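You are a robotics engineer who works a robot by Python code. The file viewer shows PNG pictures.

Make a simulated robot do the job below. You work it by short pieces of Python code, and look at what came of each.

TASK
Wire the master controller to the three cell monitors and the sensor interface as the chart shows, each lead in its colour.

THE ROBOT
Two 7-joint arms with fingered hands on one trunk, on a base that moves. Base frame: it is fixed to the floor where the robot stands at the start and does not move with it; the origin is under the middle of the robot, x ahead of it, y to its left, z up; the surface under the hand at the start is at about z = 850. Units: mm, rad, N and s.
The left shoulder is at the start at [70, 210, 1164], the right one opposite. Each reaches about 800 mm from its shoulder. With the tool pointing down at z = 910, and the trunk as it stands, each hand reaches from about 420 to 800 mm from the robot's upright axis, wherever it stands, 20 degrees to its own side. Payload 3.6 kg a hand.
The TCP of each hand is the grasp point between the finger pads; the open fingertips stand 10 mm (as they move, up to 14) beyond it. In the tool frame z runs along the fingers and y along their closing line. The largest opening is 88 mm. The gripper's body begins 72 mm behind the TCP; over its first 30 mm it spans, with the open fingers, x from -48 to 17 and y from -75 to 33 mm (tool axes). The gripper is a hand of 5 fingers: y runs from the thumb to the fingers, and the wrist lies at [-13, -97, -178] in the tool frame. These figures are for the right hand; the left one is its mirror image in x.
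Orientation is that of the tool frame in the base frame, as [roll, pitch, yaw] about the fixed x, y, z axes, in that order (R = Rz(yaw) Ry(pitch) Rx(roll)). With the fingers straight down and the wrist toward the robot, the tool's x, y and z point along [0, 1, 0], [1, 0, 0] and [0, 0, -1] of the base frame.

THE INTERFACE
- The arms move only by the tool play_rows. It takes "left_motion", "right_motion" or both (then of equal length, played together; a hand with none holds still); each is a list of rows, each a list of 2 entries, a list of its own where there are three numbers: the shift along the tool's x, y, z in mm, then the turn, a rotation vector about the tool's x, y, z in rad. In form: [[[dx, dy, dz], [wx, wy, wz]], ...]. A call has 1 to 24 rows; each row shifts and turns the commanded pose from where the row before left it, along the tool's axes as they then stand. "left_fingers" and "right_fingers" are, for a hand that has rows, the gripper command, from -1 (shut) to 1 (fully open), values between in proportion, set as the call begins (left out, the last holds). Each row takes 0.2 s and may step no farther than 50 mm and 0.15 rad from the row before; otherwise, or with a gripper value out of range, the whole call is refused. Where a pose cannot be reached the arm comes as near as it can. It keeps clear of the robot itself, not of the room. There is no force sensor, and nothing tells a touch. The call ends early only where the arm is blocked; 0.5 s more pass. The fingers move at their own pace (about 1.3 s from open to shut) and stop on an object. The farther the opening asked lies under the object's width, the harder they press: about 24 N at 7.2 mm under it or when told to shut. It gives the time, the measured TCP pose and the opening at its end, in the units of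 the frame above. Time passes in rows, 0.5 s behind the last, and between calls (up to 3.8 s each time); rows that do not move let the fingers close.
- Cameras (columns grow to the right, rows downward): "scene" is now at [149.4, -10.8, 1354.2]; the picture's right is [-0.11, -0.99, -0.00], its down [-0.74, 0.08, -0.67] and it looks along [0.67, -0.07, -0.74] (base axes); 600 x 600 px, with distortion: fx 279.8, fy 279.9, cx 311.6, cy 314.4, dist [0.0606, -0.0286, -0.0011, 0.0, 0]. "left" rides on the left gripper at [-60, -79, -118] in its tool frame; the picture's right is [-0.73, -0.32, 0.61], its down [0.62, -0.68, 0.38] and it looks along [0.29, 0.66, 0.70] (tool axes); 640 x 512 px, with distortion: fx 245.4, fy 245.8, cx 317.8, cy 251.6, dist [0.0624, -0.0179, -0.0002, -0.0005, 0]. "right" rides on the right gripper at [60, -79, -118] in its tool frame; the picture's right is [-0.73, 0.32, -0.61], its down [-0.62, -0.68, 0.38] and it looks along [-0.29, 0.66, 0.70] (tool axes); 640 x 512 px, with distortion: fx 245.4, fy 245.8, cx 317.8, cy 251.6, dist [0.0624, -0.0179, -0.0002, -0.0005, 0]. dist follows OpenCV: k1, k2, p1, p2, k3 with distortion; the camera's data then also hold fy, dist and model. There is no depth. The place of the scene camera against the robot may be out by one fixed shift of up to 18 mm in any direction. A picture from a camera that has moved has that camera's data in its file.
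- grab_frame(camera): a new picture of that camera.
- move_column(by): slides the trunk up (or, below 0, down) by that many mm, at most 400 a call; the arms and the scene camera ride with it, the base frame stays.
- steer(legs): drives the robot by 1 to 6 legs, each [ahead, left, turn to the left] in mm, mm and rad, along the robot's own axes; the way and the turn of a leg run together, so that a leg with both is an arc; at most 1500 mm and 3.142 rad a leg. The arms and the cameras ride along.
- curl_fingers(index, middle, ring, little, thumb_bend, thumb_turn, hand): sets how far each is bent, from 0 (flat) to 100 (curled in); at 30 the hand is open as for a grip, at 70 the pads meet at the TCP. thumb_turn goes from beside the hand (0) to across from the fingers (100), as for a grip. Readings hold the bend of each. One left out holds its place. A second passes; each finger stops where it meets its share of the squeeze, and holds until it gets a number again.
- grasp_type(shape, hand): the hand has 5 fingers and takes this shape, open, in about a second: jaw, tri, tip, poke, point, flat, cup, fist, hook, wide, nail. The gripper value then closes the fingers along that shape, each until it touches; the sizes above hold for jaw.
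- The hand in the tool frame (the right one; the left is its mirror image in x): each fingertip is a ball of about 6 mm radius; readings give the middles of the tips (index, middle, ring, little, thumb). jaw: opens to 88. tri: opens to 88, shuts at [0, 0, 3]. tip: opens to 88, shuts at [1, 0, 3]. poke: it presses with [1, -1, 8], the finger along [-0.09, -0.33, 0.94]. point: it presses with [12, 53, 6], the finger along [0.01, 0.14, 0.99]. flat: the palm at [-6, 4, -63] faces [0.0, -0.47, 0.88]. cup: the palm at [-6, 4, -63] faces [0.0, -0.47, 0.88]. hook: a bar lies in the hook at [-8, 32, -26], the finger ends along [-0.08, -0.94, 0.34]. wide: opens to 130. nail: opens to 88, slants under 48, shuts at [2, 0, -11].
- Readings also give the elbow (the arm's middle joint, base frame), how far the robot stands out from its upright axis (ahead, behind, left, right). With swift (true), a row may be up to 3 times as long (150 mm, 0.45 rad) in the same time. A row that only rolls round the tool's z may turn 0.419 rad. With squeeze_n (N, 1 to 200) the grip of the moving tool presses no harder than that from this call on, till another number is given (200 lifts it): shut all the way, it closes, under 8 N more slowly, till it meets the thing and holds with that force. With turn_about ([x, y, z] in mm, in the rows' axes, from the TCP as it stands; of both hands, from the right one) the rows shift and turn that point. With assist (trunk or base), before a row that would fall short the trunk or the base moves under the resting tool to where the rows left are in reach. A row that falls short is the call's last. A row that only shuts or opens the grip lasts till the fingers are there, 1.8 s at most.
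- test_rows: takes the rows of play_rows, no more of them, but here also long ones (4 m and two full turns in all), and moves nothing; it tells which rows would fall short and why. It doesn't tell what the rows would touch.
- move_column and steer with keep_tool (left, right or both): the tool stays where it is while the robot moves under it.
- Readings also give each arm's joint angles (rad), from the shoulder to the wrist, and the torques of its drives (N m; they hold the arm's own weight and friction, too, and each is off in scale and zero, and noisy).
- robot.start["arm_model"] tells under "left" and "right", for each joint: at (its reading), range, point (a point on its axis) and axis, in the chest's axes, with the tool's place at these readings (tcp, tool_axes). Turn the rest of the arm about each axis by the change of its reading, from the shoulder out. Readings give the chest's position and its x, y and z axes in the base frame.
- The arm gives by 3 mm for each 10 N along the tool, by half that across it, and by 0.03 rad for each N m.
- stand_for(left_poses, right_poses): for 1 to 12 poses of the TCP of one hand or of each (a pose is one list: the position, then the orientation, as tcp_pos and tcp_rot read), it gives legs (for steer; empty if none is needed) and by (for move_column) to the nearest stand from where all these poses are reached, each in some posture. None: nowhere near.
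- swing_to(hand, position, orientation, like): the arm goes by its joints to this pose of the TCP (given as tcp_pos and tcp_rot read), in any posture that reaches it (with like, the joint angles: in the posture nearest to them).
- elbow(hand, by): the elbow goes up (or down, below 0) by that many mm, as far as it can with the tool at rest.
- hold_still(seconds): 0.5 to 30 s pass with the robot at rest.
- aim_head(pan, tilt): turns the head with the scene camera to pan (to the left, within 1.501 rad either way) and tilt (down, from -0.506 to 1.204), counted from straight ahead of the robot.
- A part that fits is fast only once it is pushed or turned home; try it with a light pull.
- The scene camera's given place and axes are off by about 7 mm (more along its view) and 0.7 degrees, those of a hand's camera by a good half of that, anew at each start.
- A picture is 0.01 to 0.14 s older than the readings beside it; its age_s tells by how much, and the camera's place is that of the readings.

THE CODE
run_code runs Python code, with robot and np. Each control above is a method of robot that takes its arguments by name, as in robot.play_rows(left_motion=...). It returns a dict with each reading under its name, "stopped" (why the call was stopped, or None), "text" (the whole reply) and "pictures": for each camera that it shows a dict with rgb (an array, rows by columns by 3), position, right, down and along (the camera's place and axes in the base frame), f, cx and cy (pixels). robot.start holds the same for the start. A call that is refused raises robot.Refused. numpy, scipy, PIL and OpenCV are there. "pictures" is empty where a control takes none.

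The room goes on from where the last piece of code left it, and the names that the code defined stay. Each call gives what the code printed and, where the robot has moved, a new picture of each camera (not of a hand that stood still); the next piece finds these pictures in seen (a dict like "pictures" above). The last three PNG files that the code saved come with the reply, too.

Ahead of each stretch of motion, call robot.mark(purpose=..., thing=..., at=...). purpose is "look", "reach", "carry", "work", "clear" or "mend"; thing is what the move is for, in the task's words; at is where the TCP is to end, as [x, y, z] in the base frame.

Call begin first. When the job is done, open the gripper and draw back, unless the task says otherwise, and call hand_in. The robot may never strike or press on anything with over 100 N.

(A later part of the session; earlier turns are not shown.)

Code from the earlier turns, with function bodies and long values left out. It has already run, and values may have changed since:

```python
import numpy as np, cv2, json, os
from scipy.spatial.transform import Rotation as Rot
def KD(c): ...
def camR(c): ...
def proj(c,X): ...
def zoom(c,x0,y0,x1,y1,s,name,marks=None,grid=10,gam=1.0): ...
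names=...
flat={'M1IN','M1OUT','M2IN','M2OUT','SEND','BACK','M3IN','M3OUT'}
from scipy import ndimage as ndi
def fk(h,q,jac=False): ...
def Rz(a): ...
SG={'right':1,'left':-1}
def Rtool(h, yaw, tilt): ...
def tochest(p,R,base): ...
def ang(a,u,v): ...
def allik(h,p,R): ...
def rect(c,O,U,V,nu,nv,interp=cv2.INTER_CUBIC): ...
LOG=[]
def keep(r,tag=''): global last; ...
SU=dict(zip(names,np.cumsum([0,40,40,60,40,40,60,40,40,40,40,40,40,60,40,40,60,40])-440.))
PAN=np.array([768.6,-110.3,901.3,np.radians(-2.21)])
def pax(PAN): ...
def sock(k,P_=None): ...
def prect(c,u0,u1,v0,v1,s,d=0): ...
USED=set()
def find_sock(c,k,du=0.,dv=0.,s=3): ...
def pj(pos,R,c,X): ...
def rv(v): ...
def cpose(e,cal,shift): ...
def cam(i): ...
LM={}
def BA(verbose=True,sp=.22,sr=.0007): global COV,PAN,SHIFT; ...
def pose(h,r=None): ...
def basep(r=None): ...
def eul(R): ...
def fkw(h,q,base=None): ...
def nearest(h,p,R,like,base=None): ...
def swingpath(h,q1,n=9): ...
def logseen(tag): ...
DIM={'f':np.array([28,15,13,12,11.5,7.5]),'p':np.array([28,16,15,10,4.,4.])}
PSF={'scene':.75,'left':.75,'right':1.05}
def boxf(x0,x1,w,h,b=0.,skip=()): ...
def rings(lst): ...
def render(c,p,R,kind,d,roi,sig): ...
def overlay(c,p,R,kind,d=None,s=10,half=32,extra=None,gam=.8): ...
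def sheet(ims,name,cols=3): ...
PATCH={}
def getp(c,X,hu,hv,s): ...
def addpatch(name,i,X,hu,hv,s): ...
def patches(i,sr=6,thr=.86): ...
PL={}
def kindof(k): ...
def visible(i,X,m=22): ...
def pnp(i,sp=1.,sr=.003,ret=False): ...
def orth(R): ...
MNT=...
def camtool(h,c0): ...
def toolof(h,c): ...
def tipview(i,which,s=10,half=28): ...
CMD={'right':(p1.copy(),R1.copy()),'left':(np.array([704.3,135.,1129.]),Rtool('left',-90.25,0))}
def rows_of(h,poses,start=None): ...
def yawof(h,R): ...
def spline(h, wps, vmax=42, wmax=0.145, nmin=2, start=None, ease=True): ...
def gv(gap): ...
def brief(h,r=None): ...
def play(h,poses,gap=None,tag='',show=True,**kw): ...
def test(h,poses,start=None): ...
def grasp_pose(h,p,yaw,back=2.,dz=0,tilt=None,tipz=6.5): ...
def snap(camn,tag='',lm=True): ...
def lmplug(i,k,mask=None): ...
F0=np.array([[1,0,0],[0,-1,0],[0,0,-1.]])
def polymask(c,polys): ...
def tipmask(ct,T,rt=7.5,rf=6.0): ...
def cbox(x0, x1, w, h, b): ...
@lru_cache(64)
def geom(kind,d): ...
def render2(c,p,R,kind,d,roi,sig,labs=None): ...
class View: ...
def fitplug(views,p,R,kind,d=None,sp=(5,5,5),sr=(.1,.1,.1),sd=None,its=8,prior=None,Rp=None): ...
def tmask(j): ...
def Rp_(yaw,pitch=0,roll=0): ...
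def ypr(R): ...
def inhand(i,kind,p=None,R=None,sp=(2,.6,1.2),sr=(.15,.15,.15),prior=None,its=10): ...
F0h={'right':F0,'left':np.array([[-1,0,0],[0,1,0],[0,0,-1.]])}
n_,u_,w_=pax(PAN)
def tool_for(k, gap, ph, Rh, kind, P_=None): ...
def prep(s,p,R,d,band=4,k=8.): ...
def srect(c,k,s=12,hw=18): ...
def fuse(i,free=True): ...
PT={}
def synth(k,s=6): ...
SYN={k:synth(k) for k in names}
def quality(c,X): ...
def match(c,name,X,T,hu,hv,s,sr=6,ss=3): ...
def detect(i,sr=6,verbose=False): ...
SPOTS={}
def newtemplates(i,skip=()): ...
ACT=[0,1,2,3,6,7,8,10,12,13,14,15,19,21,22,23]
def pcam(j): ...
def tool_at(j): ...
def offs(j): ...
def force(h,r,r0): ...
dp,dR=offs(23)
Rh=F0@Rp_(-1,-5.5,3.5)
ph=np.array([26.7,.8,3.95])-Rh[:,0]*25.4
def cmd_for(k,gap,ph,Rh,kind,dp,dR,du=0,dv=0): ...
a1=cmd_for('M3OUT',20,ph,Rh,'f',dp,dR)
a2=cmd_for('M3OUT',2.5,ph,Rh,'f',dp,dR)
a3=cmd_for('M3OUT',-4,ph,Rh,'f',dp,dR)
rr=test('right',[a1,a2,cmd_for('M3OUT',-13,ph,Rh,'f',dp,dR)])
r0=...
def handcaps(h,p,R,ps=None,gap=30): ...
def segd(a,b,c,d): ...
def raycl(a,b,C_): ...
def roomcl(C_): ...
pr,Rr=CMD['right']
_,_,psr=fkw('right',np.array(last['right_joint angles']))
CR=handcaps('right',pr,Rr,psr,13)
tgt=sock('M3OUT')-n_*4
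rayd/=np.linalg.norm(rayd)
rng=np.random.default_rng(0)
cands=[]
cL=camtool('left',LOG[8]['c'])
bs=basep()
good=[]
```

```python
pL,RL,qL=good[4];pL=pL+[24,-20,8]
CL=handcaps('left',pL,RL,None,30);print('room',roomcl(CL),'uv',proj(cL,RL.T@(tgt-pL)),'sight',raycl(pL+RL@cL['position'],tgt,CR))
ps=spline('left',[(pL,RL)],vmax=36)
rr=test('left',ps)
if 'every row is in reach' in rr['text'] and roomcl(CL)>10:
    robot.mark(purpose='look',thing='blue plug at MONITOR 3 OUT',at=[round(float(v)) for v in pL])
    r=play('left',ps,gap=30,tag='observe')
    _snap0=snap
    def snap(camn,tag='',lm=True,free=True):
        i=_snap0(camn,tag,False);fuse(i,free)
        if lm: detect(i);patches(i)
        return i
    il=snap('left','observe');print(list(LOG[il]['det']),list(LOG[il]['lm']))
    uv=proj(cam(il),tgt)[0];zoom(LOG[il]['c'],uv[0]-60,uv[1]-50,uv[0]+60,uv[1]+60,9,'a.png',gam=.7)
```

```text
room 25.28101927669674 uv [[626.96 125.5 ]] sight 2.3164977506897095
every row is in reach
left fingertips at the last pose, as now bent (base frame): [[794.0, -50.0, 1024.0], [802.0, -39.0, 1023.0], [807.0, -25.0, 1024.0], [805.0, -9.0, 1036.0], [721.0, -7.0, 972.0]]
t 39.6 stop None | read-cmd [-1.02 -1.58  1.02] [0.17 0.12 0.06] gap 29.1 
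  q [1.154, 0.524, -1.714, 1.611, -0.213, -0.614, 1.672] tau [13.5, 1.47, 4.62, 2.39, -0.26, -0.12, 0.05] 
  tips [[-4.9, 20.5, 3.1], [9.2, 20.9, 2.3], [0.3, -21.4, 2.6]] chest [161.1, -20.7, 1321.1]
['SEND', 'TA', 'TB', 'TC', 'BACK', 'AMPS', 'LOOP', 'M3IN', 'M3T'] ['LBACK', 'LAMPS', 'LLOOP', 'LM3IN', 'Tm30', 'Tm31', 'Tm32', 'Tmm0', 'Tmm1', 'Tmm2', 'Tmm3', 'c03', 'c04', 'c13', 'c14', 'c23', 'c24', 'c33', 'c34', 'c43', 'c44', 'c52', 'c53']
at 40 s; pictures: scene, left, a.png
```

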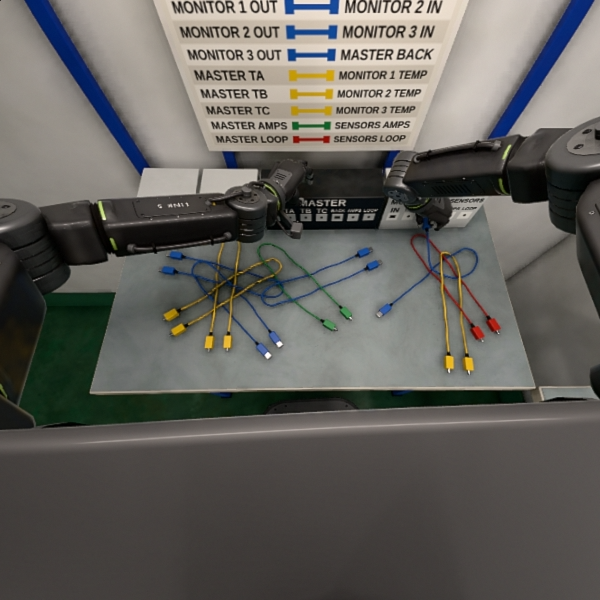

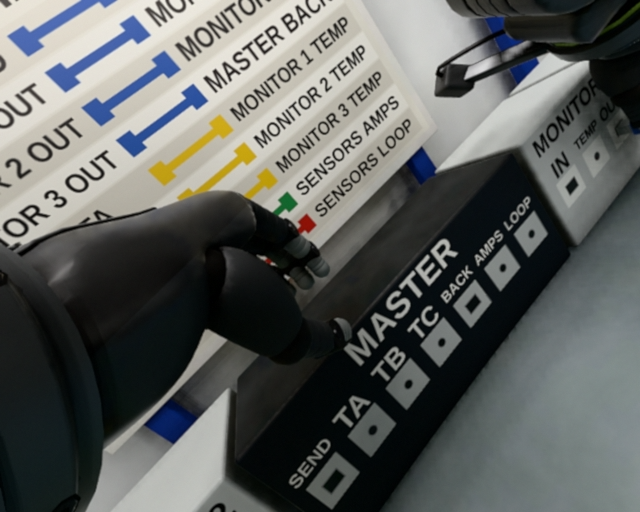

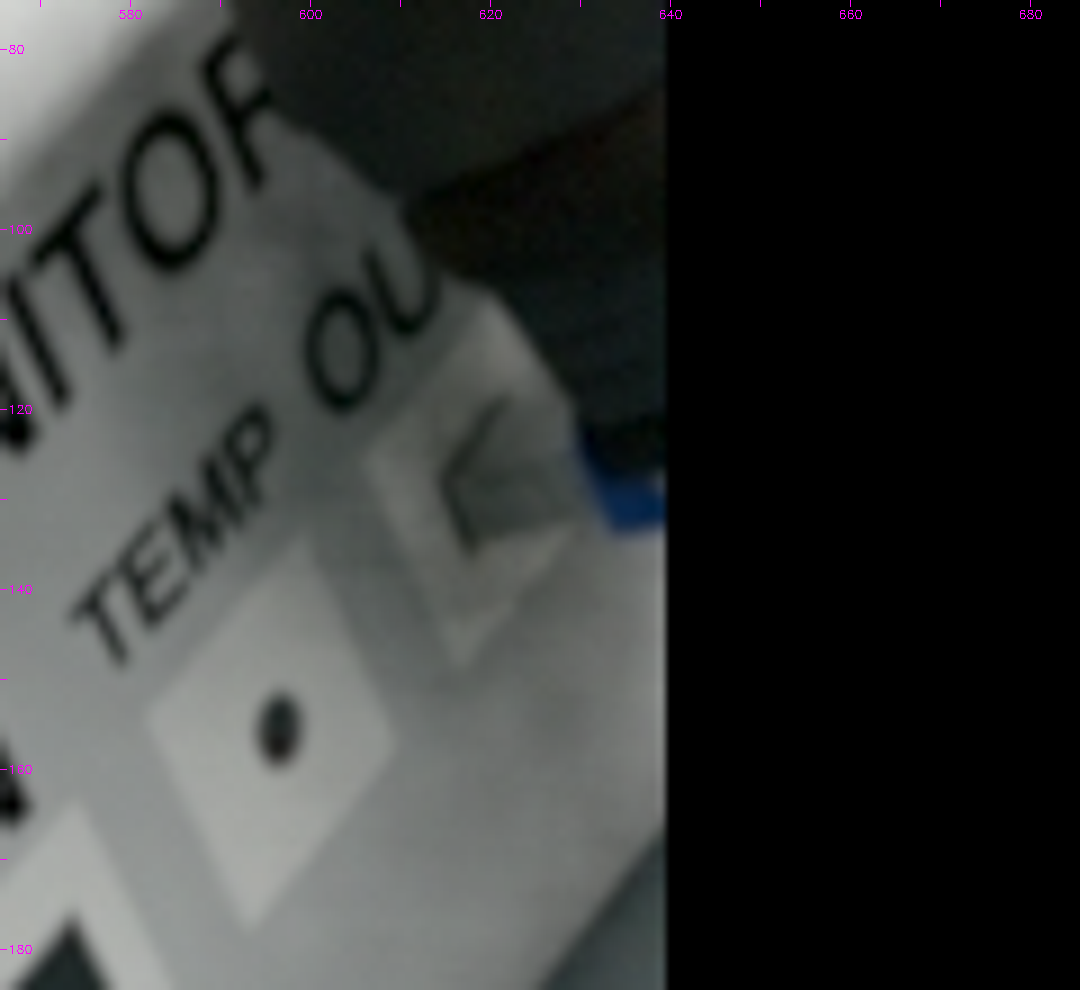

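```python
print(newtemplates(il,skip=('LM3OUT','Tm32','Tm33','LSAMPS','LSLOOP','Tss0','Tss1','Tss2')))
for j in ACT+[il]: detect(j)
BA(sp=.45,sr=.001)
def avgframe(camn,n=4):
    a=[robot.grab_frame(camera=camn)['pictures'][camn]['rgb'].astype(float) for _ in range(n)];print('frames differ',np.abs(a[0]-a[-1]).mean());return np.mean(a,0)
cl_=pcam(il);print(pnp(il,.5,.0012))
def sview(c,k,pw,Rw,kind,s=16,hw=20,draw=True,gam=.7):
    n,u,w=pax(PAN);X=sock(k);a=rect(c,X-u*hw+w*hw,u/s,-w/s,2*hw*s+1,2*hw*s+1);a=np.clip(a.astype(float)*220/np.percentile(a,99),0,255).astype(np.uint8)
    def to(P_):
        P_=np.atleast_2d(P_);d=P_-c['position'];Y=c['position']+d*(((X-c['position'])@n)/(d@n))[:,None]-X;return np.round(np.c_[(Y@u+hw)*s,(hw-Y@w)*s]).astype(np.int32)
    if draw:
        th=np.linspace(0,6.283,40)
        hole=np.array([X+u*a_*6.45+w*b_*4.45 for a_,b_ in((1,1),(1,-1),(-1,-1),(-1,1))]) if k in flat else X+3.15*(np.outer(np.cos(th),u)+np.outer(np.sin(th),w))
        cv2.polylines(a,[to(hole)],True,(0,255,255),1,cv2.LINE_AA);d=DIM[kind];L=d[0]/2;cl=Rw.T@(c['position']-pw)
        for nn,P_ in boxf(-L,L,d[1],d[2])+boxf(L,L+d[3],d[4],d[5] if kind=='f' else d[4])[:5]:
            if nn@(cl-P_[0])>0: cv2.polylines(a,[to(P_@Rw.T+pw)],True,(255,0,255),1,cv2.LINE_AA)
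    return a
n_,u_,w_=pax(PAN);Rw=Rz(PAN[3]);pw=sock('M3OUT')-n_*25.4
sheet([sview(cl_,'M3OUT',pw,Rw,'f',draw=d_) for d_ in (False,True)],'a.png')
```

```text
['LTC', 'Tmm2', 'Tmm3']
PAN [ 768.07 -110.55  899.56] -2.395 sd [0.33 0.31 0.83] shift [ 7.98  5.45 -1.12]
  scene [-1.69 -0.62 -0.71 -5.69  3.05 -4.43] sd [4.35 2.5  2.88 1.66 1.2  1.51]
  left [ 1.3   0.91  5.84  1.12 -1.09  6.85] sd [0.69 0.63 0.58 1.4  0.99 0.9 ]
  right [-1.08  0.41 -6.02 -0.67  2.83  2.17] sd [0.46 0.5  0.62 0.8  0.75 0.98]
  rms s6:0.10/0.1 r7:0.48/1.4 l8:0.36/1.4 r10:0.20/0.8 r12:0.15/0.5 r13:0.23/0.9 r14:0.14/0.6 r15:0.59/1.1 s16:0.08/0.3 r19:0.87/1.1 r21:0.29/0.9 r22:0.57/1.1 r23:0.62/2.1 l26:0.16/1.0
(array([ 0.09,  0.16,  0.15,  0.45,  0.08, -1.09]), np.float64(0.05), 33)
at 40 s; pictures: a.png
```

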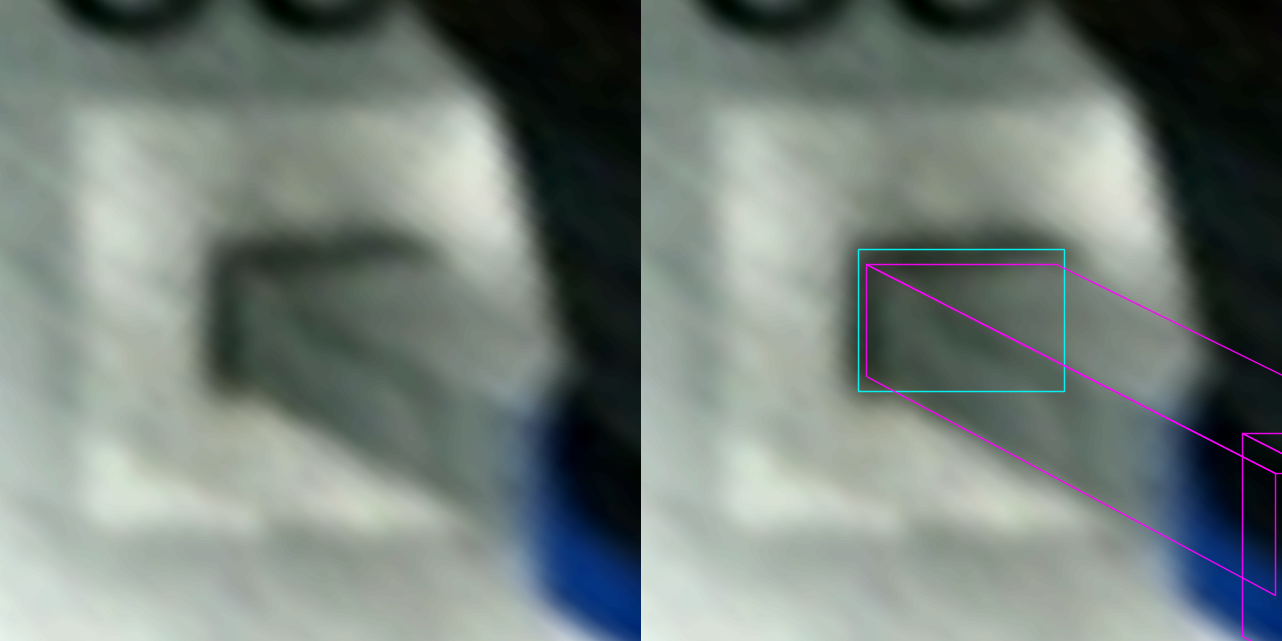

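```python
def adv(h,d,du=0,dv=0):
    n,u,w=pax(PAN);return CMD[h][0]+n*d+u*du+w*dv,CMD[h][1]
robot.mark(purpose='work',thing='blue plug into MONITOR 3 OUT',at=[round(float(v)) for v in sock('M3OUT')-n_*15])
r2=play('right',spline('right',[adv('right',7)],vmax=2.5,nmin=3),tag='in11');print('F',force('right',r2,r0))
il=snap('left','in11');cl_=pcam(il);ir=snap('right','in11',False,False)
sheet([sview(cl_,'M3OUT',sock('M3OUT')-n_*(25.4-8),Rw,'f',draw=True),zoom(LOG[ir]['c'],270,240,398,368,5,None,gam=.6)],'a.png')
```

```text
t 40.7 stop None | read-cmd [-2.86 -0.04  0.44] [-0.07  0.17 -0.18] gap 12.4 
  q [1.386, 0.401, -2.192, 1.049, 1.169, -1.353, 2.531] tau [18.33, -0.3, 5.2, -2.92, -1.43, 0.62, 0.28] 
  tips [[7.6, 11.5, 3.9], [-7.5, 11.5, 3.5], [-0.9, -12.6, 2.0]] chest [160.7, -21.0, 1320.6]
F [ 7.75 -0.01 -0.15]
at 41 s; pictures: scene, right, a.png
```

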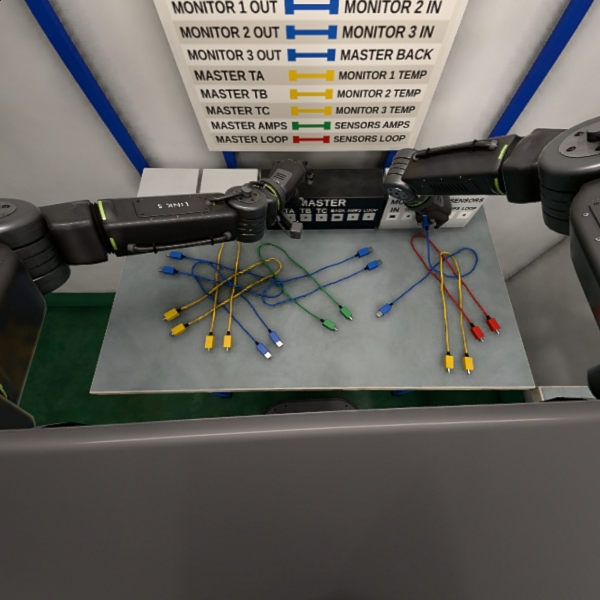

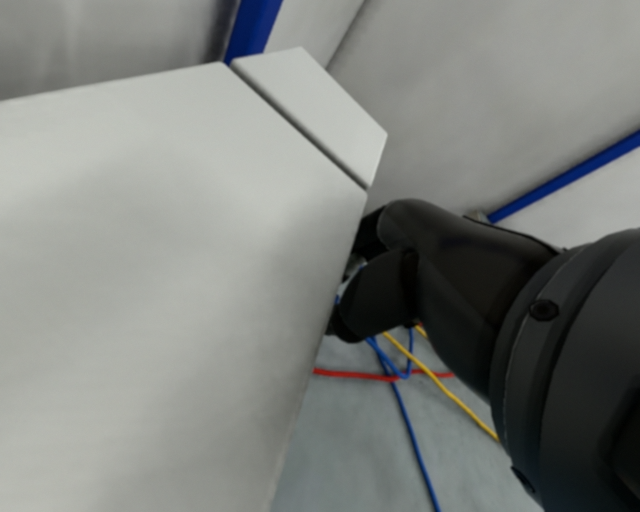

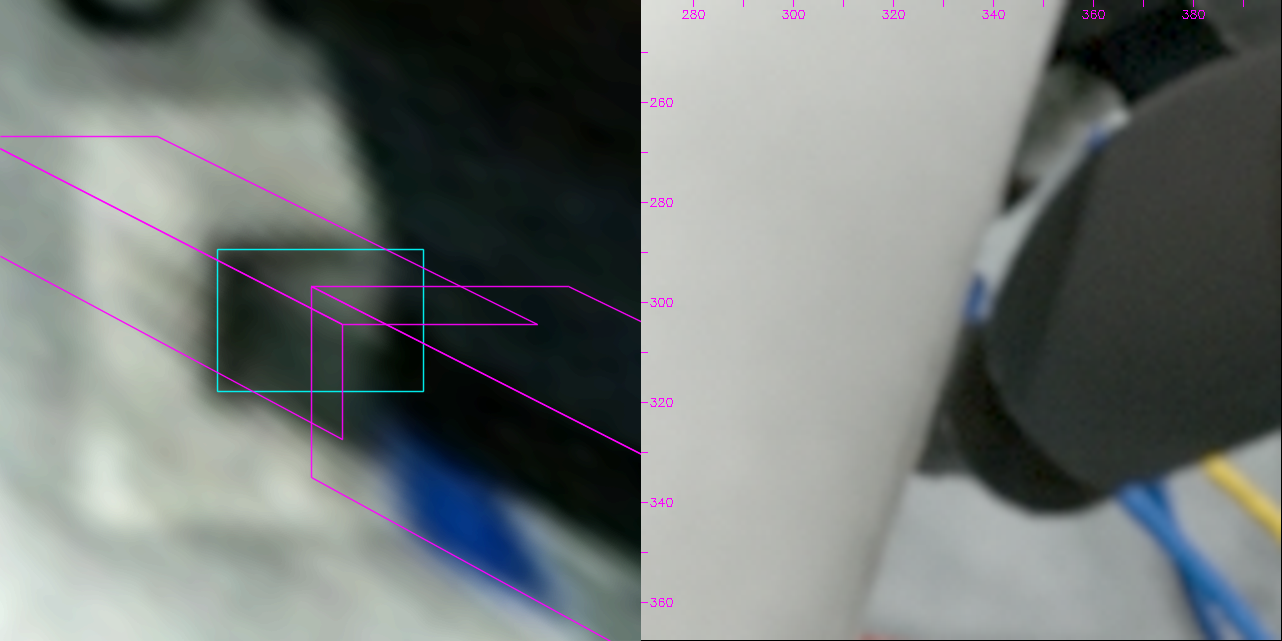

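```python
r3=play('right',spline('right',[adv('right',8)],vmax=2.2,nmin=3),gap=0,squeeze_n=14,tag='in19');print('F',force('right',r3,r0))
il=snap('left','in19');cl_=pcam(il);ir=snap('right','in19',False,False)
sheet([sview(cl_,'M3OUT',sock('M3OUT')-n_*(13.9),Rw,'f',draw=d_) for d_ in(False,True)],'a.png')
```

```text
t 41.9 stop None | read-cmd [-4.35  0.29 -0.26] [ 0.1   0.17 -0.28] gap 12.4 
  q [1.372, 0.38, -2.182, 0.99, 1.178, -1.346, 2.498] tau [21.11, -0.12, 5.47, -4.18, -2.26, 1.37, 0.35] 
  tips [[7.6, 11.5, 3.9], [-7.7, 12.0, 3.6], [-0.9, -12.6, 2.0]] chest [157.7, -20.9, 1320.4]
F [13.63 -0.78 -0.48]
at 42 s; pictures: scene, right, a.png
```

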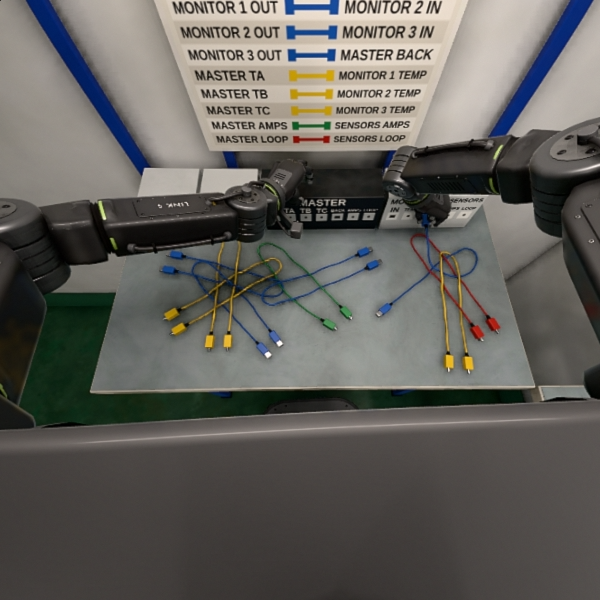

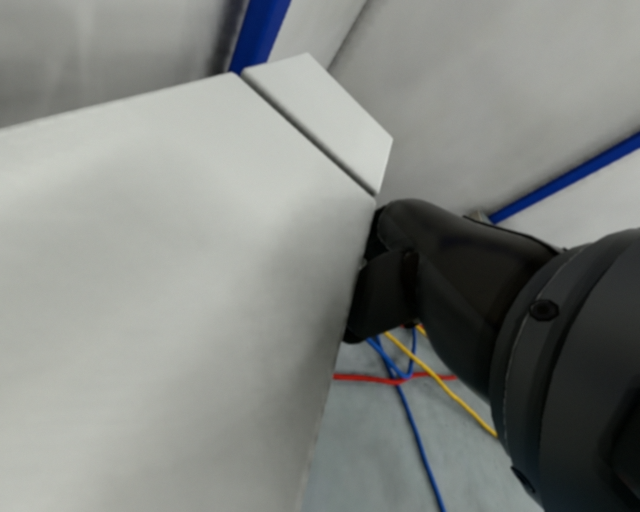

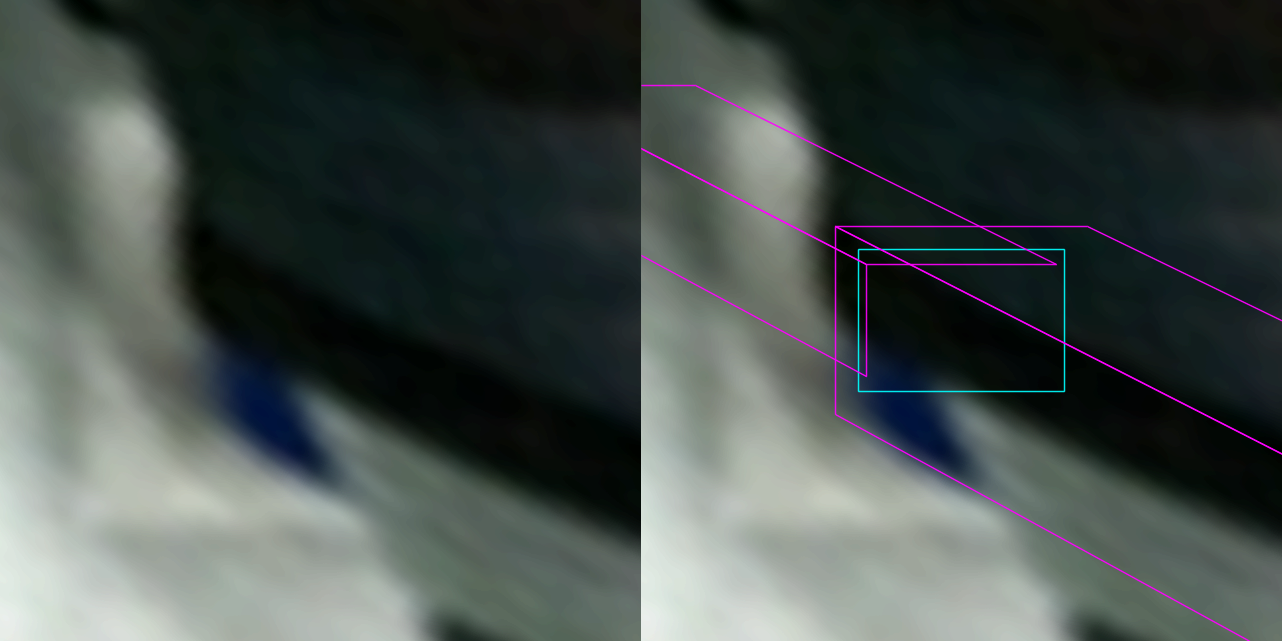

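```python
r4=play('right',spline('right',[adv('right',2)],nmin=2),tag='in21');print('F',force('right',r4,r0))
il4=snap('left','in21')
r5=play('right',spline('right',[adv('right',-11)],vmax=4,nmin=3),tag='pull');print('F',force('right',r5,r0))
il5=snap('left','pull')
sheet([sview(pcam(j),'M3OUT',sock('M3OUT')-n_*(13.9),Rw,'f') for j in(il4,il5)],'a.png')
```

```text
t 42.9 stop None | read-cmd [-4.05  0.08 -0.86] [-0.19 -0.12 -0.37] gap 12.2 
  q [1.365, 0.374, -2.18, 0.974, 1.178, -1.342, 2.492] tau [21.42, -0.22, 5.22, -4.74, -2.59, 1.92, 0.34] 
  tips [[6.2, 11.3, 2.6], [-7.0, 11.1, 3.2], [-0.9, -12.6, 2.0]] chest [157.3, -19.4, 1320.7]
F [17.05 -1.49 -3.03]
t 44.0 stop None | read-cmd [3.54 0.42 0.14] [-0.07 -0.12  0.04] gap 12.5 
  q [1.384, 0.403, -2.183, 1.047, 1.159, -1.354, 2.531] tau [13.7, 1.78, 3.03, -0.3, 0.15, -0.87, 0.04] 
  tips [[6.5, 11.9, 2.5], [-8.2, 11.7, 2.8], [-0.7, -12.5, 1.8]] chest [163.1, -20.7, 1321.4]
F [-3.53 -0.82 -0.55]
at 44 s; pictures: scene, a.png
```

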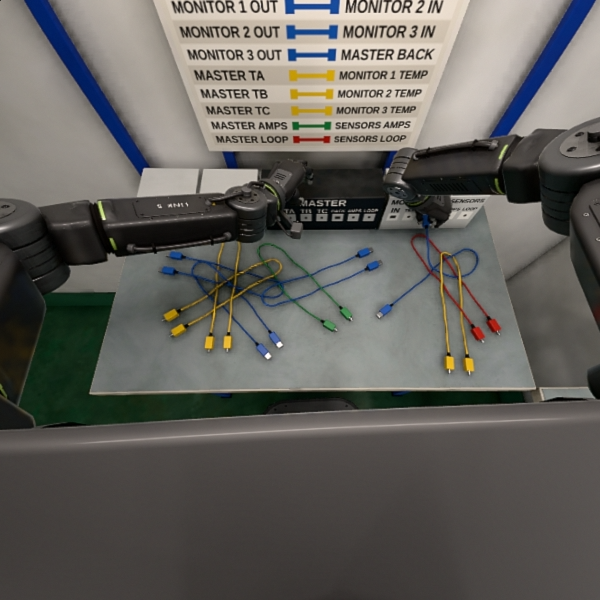

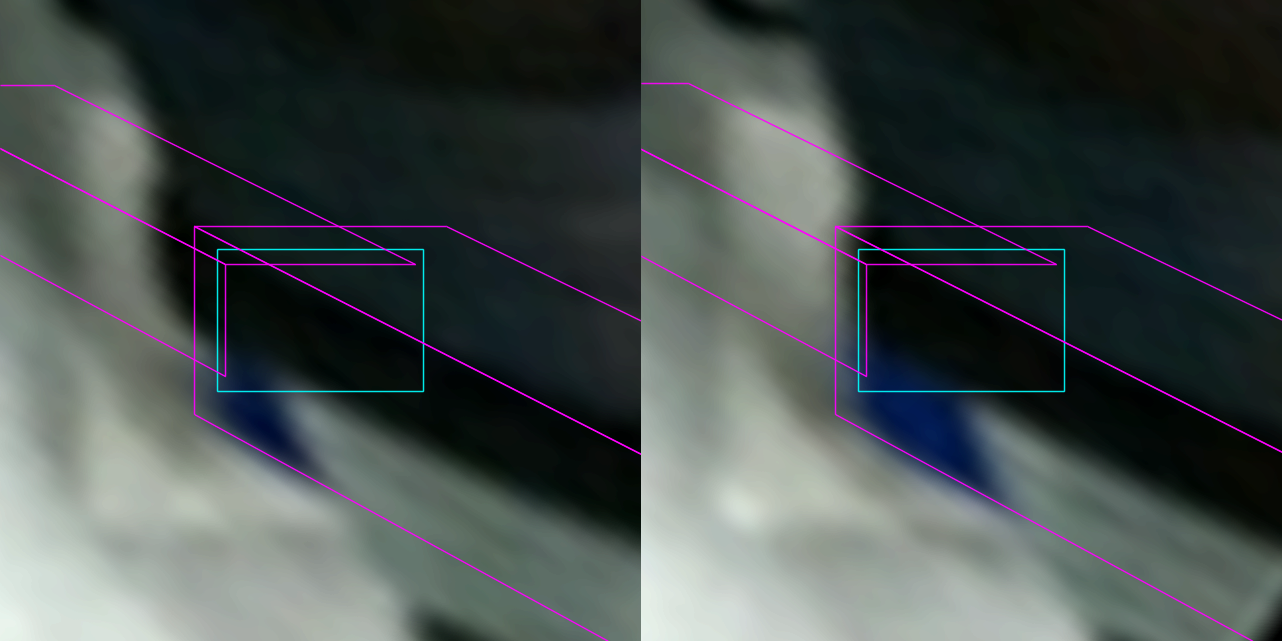

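```python
TILT=5;ZP=857.1
def rel_path(h,back=14,up=26):
    n,u,w=pax(PAN);cp,cR=CMD[h];return (cp-n*back+w*up,cR)
def tablefit(k,js,p=None,yaw=None,its=9,masks=None,sp=6,free=False):
    kind=kindof(k);p=np.r_[(PL[k][0] if p is None else p)[:2],ZP];R=Rp_(ypr(PL[k][1])[0] if yaw is None else yaw)
    V=[View(pcam(j),LOG[j]['cam'],p,R,kind,DIM[kind],pad=9,mask=None if masks is None else masks[a]) for a,j in enumerate(js)]
    p,R,_,sd=fitplug(V,p,R,kind,sp=(sp,sp,2 if free else 1e-3),sr=(.2,.2,.3) if free else (1e-3,1e-3,.3),its=its,Rp=np.eye(3));return p,R,V
js=snap('scene','before r1')
for vs in ((js,),(1,)):
    p,R,V=tablefit('r1',vs);print(vs,p,ypr(R),V[0].err)
PL['r1']=(p,R);yw=yawof('right',Rtool('right',ypr(R)[0],0))
hv=grasp_pose('right',p,yw,back=1.5,tipz=3.2,dz=24)
w1=rel_path('right')
wp=[w1,(np.array([680,-350,955.]),Rtool('right',25,5)),(np.array([540,-410,950.]),Rtool('right',125,5)),(hv[0]+[3,3,25],Rtool('right',yw-12,5)),hv]
ps=spline('right',wp,vmax=45,wmax=.148);print(len(ps),yw)
n_,u_,w_=pax(PAN);YW=np.degrees(PAN[3])
so=tool_for('SLOOP',60,np.array([1.5,0,3.]),F0@Rp_(0,-5),'p')
rr=test('right',ps[1::2]+[ps[-1],(np.array([530,-440,925.]),Rtool('right',130,5)),(np.array([600,-435,925.]),Rtool('right',60,5)),so,(so[0]+n_*75,so[1])])
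if 'every row is in reach' in rr['text']:
    robot.mark(purpose='clear',thing='blue plug in MONITOR 3 OUT',at=[round(float(v)) for v in w1[0]])
    r=play('right',[CMD['right']]+ps[:3],gap=25,tag='clear',show=False);USED.add('M3OUT')
    robot.mark(purpose='reach',thing='red lead for SENSORS LOOP',at=[round(float(v)) for v in p])
    r=play('right',ps[3:],tag='hover r1');i=snap('right','hover r1')
    p,R,V=tablefit('r1',(i,),masks=[tmask(i)]);print(p,ypr(R),V[0].err,offs(i)[0]);sheet([overlay(V[0].c,p,R,'p',s=9,half=38,gam=.7)],'a.png')
```

```text
(33,) [ 475.57 -450.76  857.1 ] [-161.42   -0.      0.  ] 5.519374729982664
(1,) [ 475.49 -450.73  857.1 ] [-163.09   -0.      0.  ] 5.079784620376083
26 196.90630295177152
every row is in reach
right fingertips at the last pose, as now bent (base frame): [[751.0, -442.0, 900.0], [736.0, -441.0, 898.0], [719.0, -424.0, 955.0], [709.0, -424.0, 958.0], [744.0, -417.0, 900.0]]
t 52.5 stop None | read-cmd [-1.2  -0.19  1.31] [ 0.11 -0.04  0.02] gap 24.5 
  q [1.255, 1.286, -2.082, 1.372, 2.346, -1.112, -2.196] tau [7.68, 4.58, 4.65, -0.11, 0.25, -0.4, 0.12] 
  tips [[7.2, 17.7, 2.8], [-8.1, 18.2, 2.5], [-0.2, -18.5, 3.3]] chest [160.4, -22.2, 1321.5]
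[ 476.4  -450.15  857.1 ] [-163.41   -0.      0.  ] 5.541876865447112 [-0.25 -0.05  1.42]
at 52 s; pictures: scene, right, a.png
```

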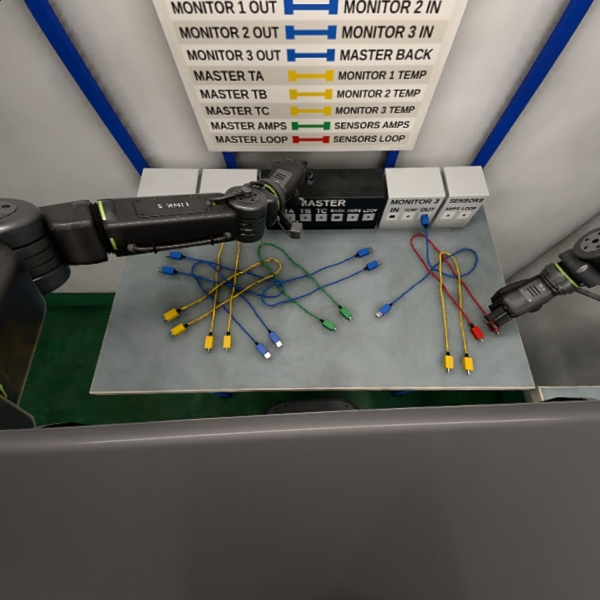

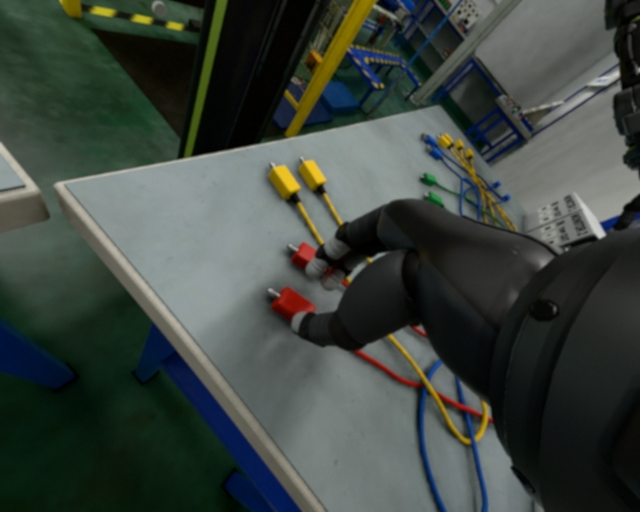

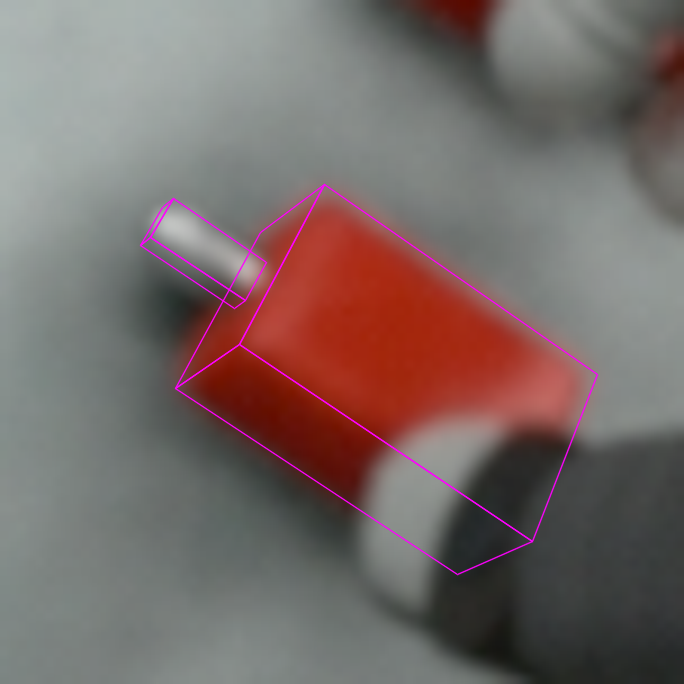

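```python
def grip(h,k,p,yaw,dp,tipz=3.3,back=1.5,tilt=None,pitch=0):
    yw=yawof(h,Rtool(h,yaw,0));R=Rtool(h,yw,(TILT if tilt is None else tilt)+pitch);f=Rp_(yw,pitch)[:,0]
    g=(np.array(p)-back*f-tipz*R[:,2]-dp,R);ra=last
    r=play(h,spline(h,[g],vmax=14,nmin=3),tag='down '+k);print('  F',force(h,r,ra))
    r=play(h,[CMD[h]],gap=0,squeeze_n=8,tag='close '+k);print('  F',force(h,r,ra))
    i=snap(h,'closed '+k,free=False)
    pw,Rw,V=tablefit(k,(i,),p=p,yaw=yaw,masks=[tmask(i)],sp=2)
    pt,Rt=tool_at(i);ph,Rh=Rt.T@(pw-pt),Rt.T@Rw;T=np.array(last[h+'_fingertips'])
    print('closed: tool-cmd',pt-CMD[h][0],'table fit in hand',ph,ypr(F0h[h].T@Rh),'err',round(V[0].err,1),'tips in plug',np.round((T[[0,1,4]]-ph)@Rh,1).tolist())
    pf,Rf,a=inhand(i,kindof(k),ph,Rh)
    HOLD[h]=dict(k=k,i=i,table=(ph,Rh),free=(pf,Rf));return [overlay(V[0].c,pw,Rw,kindof(k),s=8,half=38,gam=.6),a]
HOLD={}
ims=grip('right','r1',p,ypr(R)[0],offs(i)[0]*[1,1,.75]);sheet(ims,'a.png')
```

```text
t 53.8 stop None | read-cmd [-0.26  0.19  0.68] [ 0.41 -0.07 -0.15] gap 24.7 
  q [1.169, 1.22, -2.063, 1.283, 2.405, -1.082, -2.255] tau [6.86, 4.69, 3.76, -0.54, 0.27, -0.36, 0.02] 
  tips [[7.2, 17.7, 2.8], [-6.1, 18.1, 2.9], [-0.2, -18.5, 3.3]] chest [160.4, -22.0, 1321.5]
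  F [-0.35  0.24 -1.62]
t 55.1 stop None | read-cmd [-0.46 -0.11  0.48] [ 0.3  -0.1  -0.14] gap 14.1 
  q [1.169, 1.22, -2.063, 1.283, 2.403, -1.082, -2.255] tau [7.23, 4.42, 3.83, -0.38, 0.28, -0.26, 0.13] 
  tips [[7.1, 13.1, 3.0], [-8.6, 12.6, 2.4], [0.4, -10.9, 2.6]] chest [160.4, -22.2, 1321.4]
  F [-0.05  0.38 -1.89]
closed: tool-cmd [-0.06  0.16  0.24] table fit in hand [1.62 0.49 2.6 ] [-0.37 -4.85  0.24] err 4.6 tips in plug [[5.6, -12.6, 0.1], [-10.1, -12.2, -0.6], [-1.3, 11.4, -0.2]]
in hand [1.42 1.16 3.08] ypr [ 0.72 -4.24 -2.02] err 4.5 tips in plug [[5.5, -12.0, 0.1], [-10.2, -11.3, -0.5], [-0.9, 12.0, 0.8]]
at 55 s; pictures: scene, right, a.png
```

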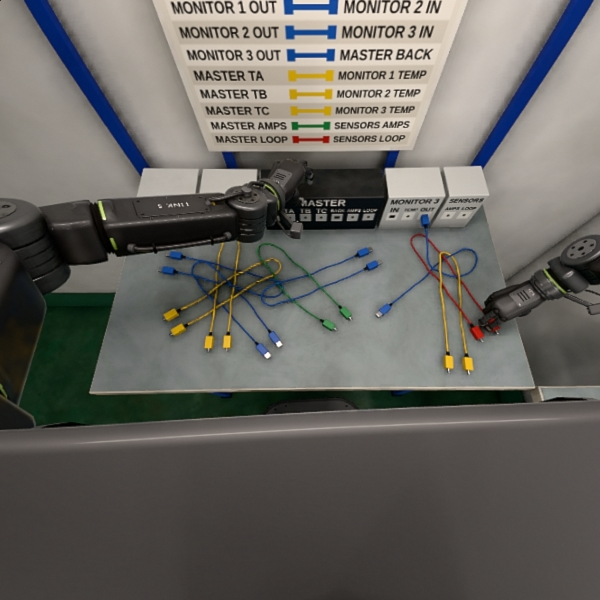

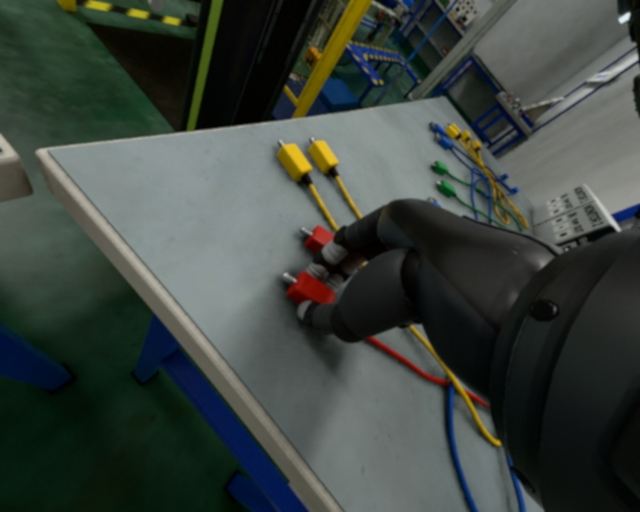

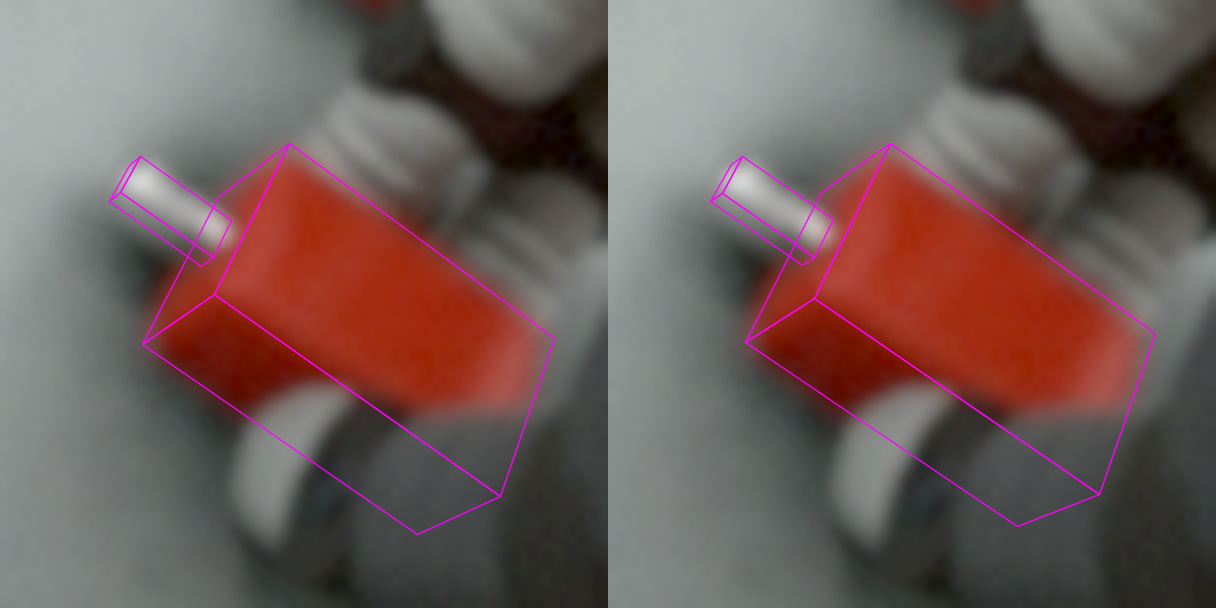

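```python
def carry(h,k,mids=None,zmid=918,gap=60,dz=0,du=0,go=True,what=''):
    ph,Rh=HOLD[h]['table'];kind=kindof(HOLD[h]['k']);n,u,w=pax(PAN);cp,cR=CMD[h];y0=yawof(h,cR)
    so=tool_for(k,gap,ph,Rh,kind);so=(so[0]+w*dz+u*du,so[1]);y1=yawof(h,so[1]);a=cp+[0,0,26];b=so[0]
    wp=[(a,Rtool(h,y0+(y1-y0)*.04,TILT))]
    if mids is None: mids=[np.r_[(a+(b-a)*.3)[:2],zmid],np.r_[(a+(b-a)*.72)[:2],zmid]];fr=[.33,.74]
    else: fr=[m[3] for m in mids];mids=[np.array(m[:3],float) for m in mids]
    wp+=[(m,Rtool(h,y0+(y1-y0)*f_,TILT)) for m,f_ in zip(mids,fr)]+[so]
    ps=spline(h,wp,vmax=32,wmax=.148);print('rows',len(ps))
    fin=tool_for(k,-20,ph,Rh,kind)
    rr=robot.test_rows(**{h+'_motion':rows_of(h,(ps[1::2]+[ps[-1]])[-22:]+[tool_for(k,15,ph,Rh,kind),fin])});ok='every row is in reach' in rr['text']
    if not ok: print(rr['text'])
    if not ok or not go: return None
    robot.mark(purpose='carry',thing=what,at=[round(float(v)) for v in sock(k)-n*15])
    play(h,ps,tag='so '+k);i=snap(h,'so '+k);return i
def assess(h,i):
    H=HOLD[h];kind=kindof(H['k']);d=DIM[kind];Lt=d[0]/2+d[3]
    pf,Rf,a=inhand(i,kind,*H['free'],prior=H['table'])
    tip=lambda p,R:p+R[:,0]*Lt
    dt=tip(pf,Rf)-tip(*H['free']);dr=Rot.from_matrix(H['free'][1].T@Rf).as_rotvec()
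    ct=camtool(h,LOG[i]['c']);rd=tip(pf,Rf)-ct['position'];rd/=np.linalg.norm(rd);W=np.diag(1/np.array([.5,.45,.9])**2)
    t=-(rd@W@dt)/(rd@W@rd+1/.9**2);d2=dt+rd*t
    Rh=H['table'][1]@rv(dr*[.5,.7,.5]);tp=tip(*H['table'])+d2;ph=tp-Rh[:,0]*Lt
    dp,dR=offs(i);print('tip change',dt,'->',d2,'turn',dr*57.3,'| tip',tp,'ypr',ypr(F0h[h].T@Rh),'| arm offset',dp,Rot.from_matrix(dR).as_rotvec()*57.3,pnp(i,.5,.0012)[1:])
    H.update(est=(ph,Rh),dp=dp,dR=dR);return a
i=carry('right','SLOOP',mids=[(520,-432,918,.36),(605,-425,922,.76)],what='red lead to SENSORS LOOP')
if i: sheet([assess('right',i)],'a.png')
```

```text
rows 25
t 61.6 stop None | read-cmd [0.24 1.03 0.78] [ 0.42  0.19 -0.03] gap 12.8 
  q [1.293, 0.853, -1.957, 1.422, 0.902, -1.377, 2.498] tau [12.75, 2.04, 4.59, -0.11, -0.26, -0.3, 0.1] 
  tips [[7.2, 11.6, 2.3], [-6.2, 12.6, 3.3], [0.4, -10.9, 2.6]] chest [160.7, -20.2, 1321.2]
in hand [1.35 0.84 4.08] ypr [ 0.32 -8.73  4.26] err 5.3 tips in plug [[5.5, -10.6, 3.4], [-7.6, -11.7, 0.5], [-1.1, 11.8, 0.5]]
tip change [-0.28 -0.15  2.8 ] -> [-0.1  -0.54  2.21] turn [ 6.32  4.49 -0.48] | tip [24.44  0.1   6.76] ypr [-0.51 -7.99  3.38] | arm offset [ 0.02 -0.32  0.34] [0.32 0.27 0.01] (np.float64(0.05), 2)
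at 62 s; pictures: scene, right, a.png
```

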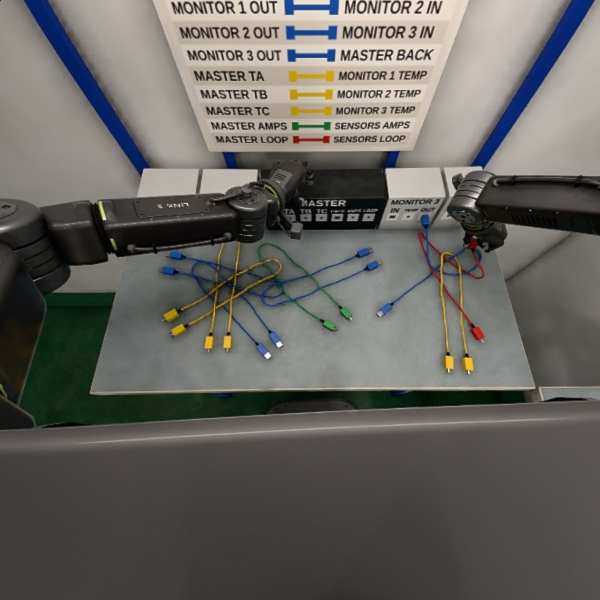

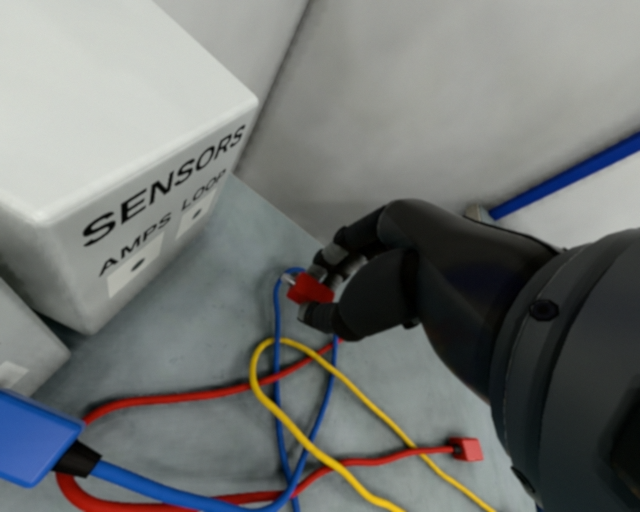

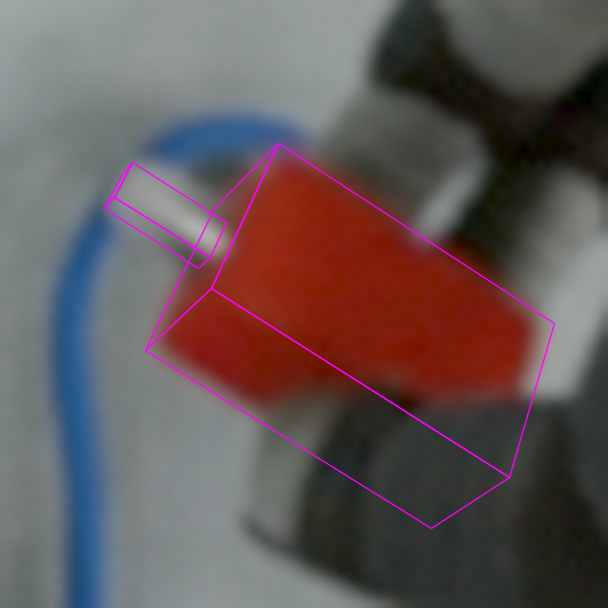

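```python
c=cam(i)
for k in ('SAMPS','SLOOP'): print(k,match(c,'right',sock(k),*SYN[k]))
for k in ('LSAMPS','LSLOOP','Tss0','Tss1','Tss2'): print(k,match(c,'right',LM[k],*PT[k][:4]))
js=snap('scene','so SLOOP');pt,Rt=tool_at(i);ph,Rh=HOLD['right']['est']
sheet([overlay(pcam(js),pt+Rt@ph,Rt@Rh,'p',s=20,half=14,gam=.6),getp(c,sock('SAMPS')+u_*20+w_*22,55,42,6)],'a.png')
```

```text
SAMPS (array([137.49, 264.3 ]), np.float64(0.9849601983836737), np.float64(0.1020363456923159), array([-1.25,  0.88]))
SLOOP (array([196.45, 213.43]), np.float64(0.9836574768402822), np.float64(0.11341429477410514), array([-0.64,  0.62]))
LSAMPS None
LSLOOP (array([204.79, 188.6 ]), np.float64(0.8963748801186944), np.float64(0.2448827234411236), array([-0.89,  0.59]))
Tss0 (array([132.18, 208.12]), np.float64(0.9125277158834114), np.float64(0.16748420932053262), array([-2.23,  1.21]))
Tss1 (array([186.84, 171.47]), np.float64(0.8998547411916772), np.float64(0.1831887408339415), array([-1.1 ,  0.65]))
Tss2 (array([223.97, 146.11]), np.float64(0.8784577046218737), np.float64(0.2760558049018598), array([-1.01,  0.73]))
at 62 s; pictures: a.png
```

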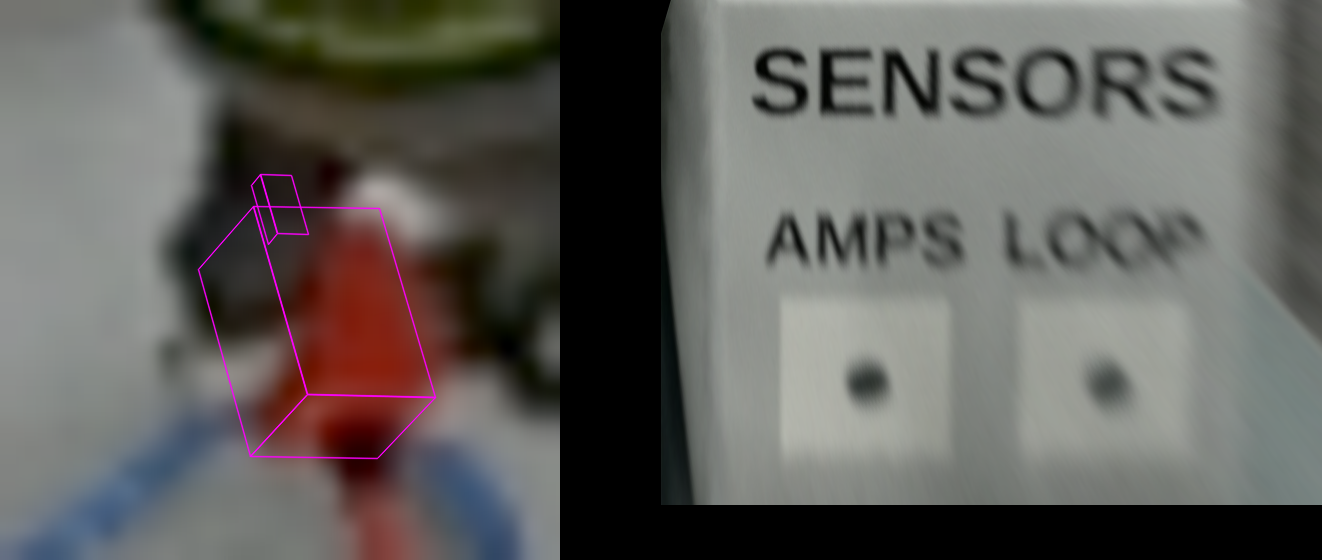

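```python
def detect(i,sr=6,verbose=False):
    e=LOG[i];c=cam(i);f={}
    for k in names:
        if k in USED and i>=USEDAT.get(k,0): continue
        m=match(c,e['cam'],sock(k),*SYN[k],sr=sr)
        if m and m[1]>.93 and m[2]<.45: f[k]=m
    for k,(T,hu,hv,s,q) in PT.items():
        m=match(c,e['cam'],LM[k],T,hu,hv,s,sr=sr)
        if m and m[1]>(.87 if quality(c,LM[k])>.25 else .93) and m[2]<.45: f[k]=m
    if len(f)>3:
        med=np.median([m[3] for m in f.values()],0);f={k:m for k,m in f.items() if np.linalg.norm(m[3]-med)<3.5}
    e['det']={k:m[0] for k,m in f.items() if k in names};e['lm']={k:v for k,v in e.get('lm',{}).items() if k not in PT and (k[0]=='c' or k in PL)};e['lm'].update({k:m[0] for k,m in f.items() if k in PT})
    if verbose: print(i,' '.join('%s(%.1f,%.1f)'%(k,*m[3]) for k,m in f.items()))
USEDAT={'M3OUT':24}
detect(i);assess('right',i)
def enter(h,k,depth=5,du=0,dv=0,direct=False):
    H=HOLD[h];kind=kindof(H['k']);ph,Rh=H['est'];A=lambda g:cmd_for(k,g,ph,Rh,kind,H['dp'],H['dR'],du,dv);H['A']=A;H['sock']=k;H['depth']=depth
    ps=spline(h,[A(22),A(5)],vmax=15)
    H['r0']=play(h,ps,tag='mouth '+k,show=False);print('mouth read-cmd',pose(h)[0]-CMD[h][0],'q',last[h+'_joint angles'])
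    robot.mark(purpose='work',thing='plug into '+k,at=[round(float(v)) for v in sock(k)-pax(PAN)[0]*15])
    r=play(h,spline(h,[A(-depth)],vmax=3,nmin=3),tag='enter '+k);F=force(h,r,H['r0']);print('F',F);return F
F=enter('right','SLOOP')
ir=snap('right','enter',False,False);sheet([zoom(LOG[ir]['c'],250,230,390,370,5,None,gam=.6)],'a.png')
```

```text
in hand [1.35 0.84 4.08] ypr [ 0.32 -8.73  4.26] err 5.3 tips in plug [[5.5, -10.6, 3.4], [-7.6, -11.7, 0.5], [-1.1, 11.8, 0.5]]
tip change [-0.28 -0.15  2.8 ] -> [-0.1  -0.54  2.21] turn [ 6.32  4.49 -0.48] | tip [24.44  0.1   6.76] ypr [-0.51 -7.99  3.38] | arm offset [-0.01 -0.31  0.41] [0.35 0.25 0.02] (np.float64(0.13), 6)
mouth read-cmd [0.3  0.12 0.85] q [1.307, 0.696, -2.0, 1.175, 0.918, -1.316, 2.471]
t 64.4 stop None | read-cmd [-1.89 -1.16  0.45] [-0.2   0.14 -0.32] gap 11.9 
  q [1.295, 0.661, -1.99, 1.105, 0.927, -1.306, 2.438] tau [15.25, 0.78, 5.29, -1.12, -0.77, 0.31, 0.14] 
  tips [[8.0, 12.3, 3.2], [-8.2, 13.1, 2.8], [-1.1, -10.4, 1.6]] chest [160.9, -20.6, 1321.1]
F [ 3.68 -0.16 -1.46]
at 64 s; pictures: scene, right, a.png
```

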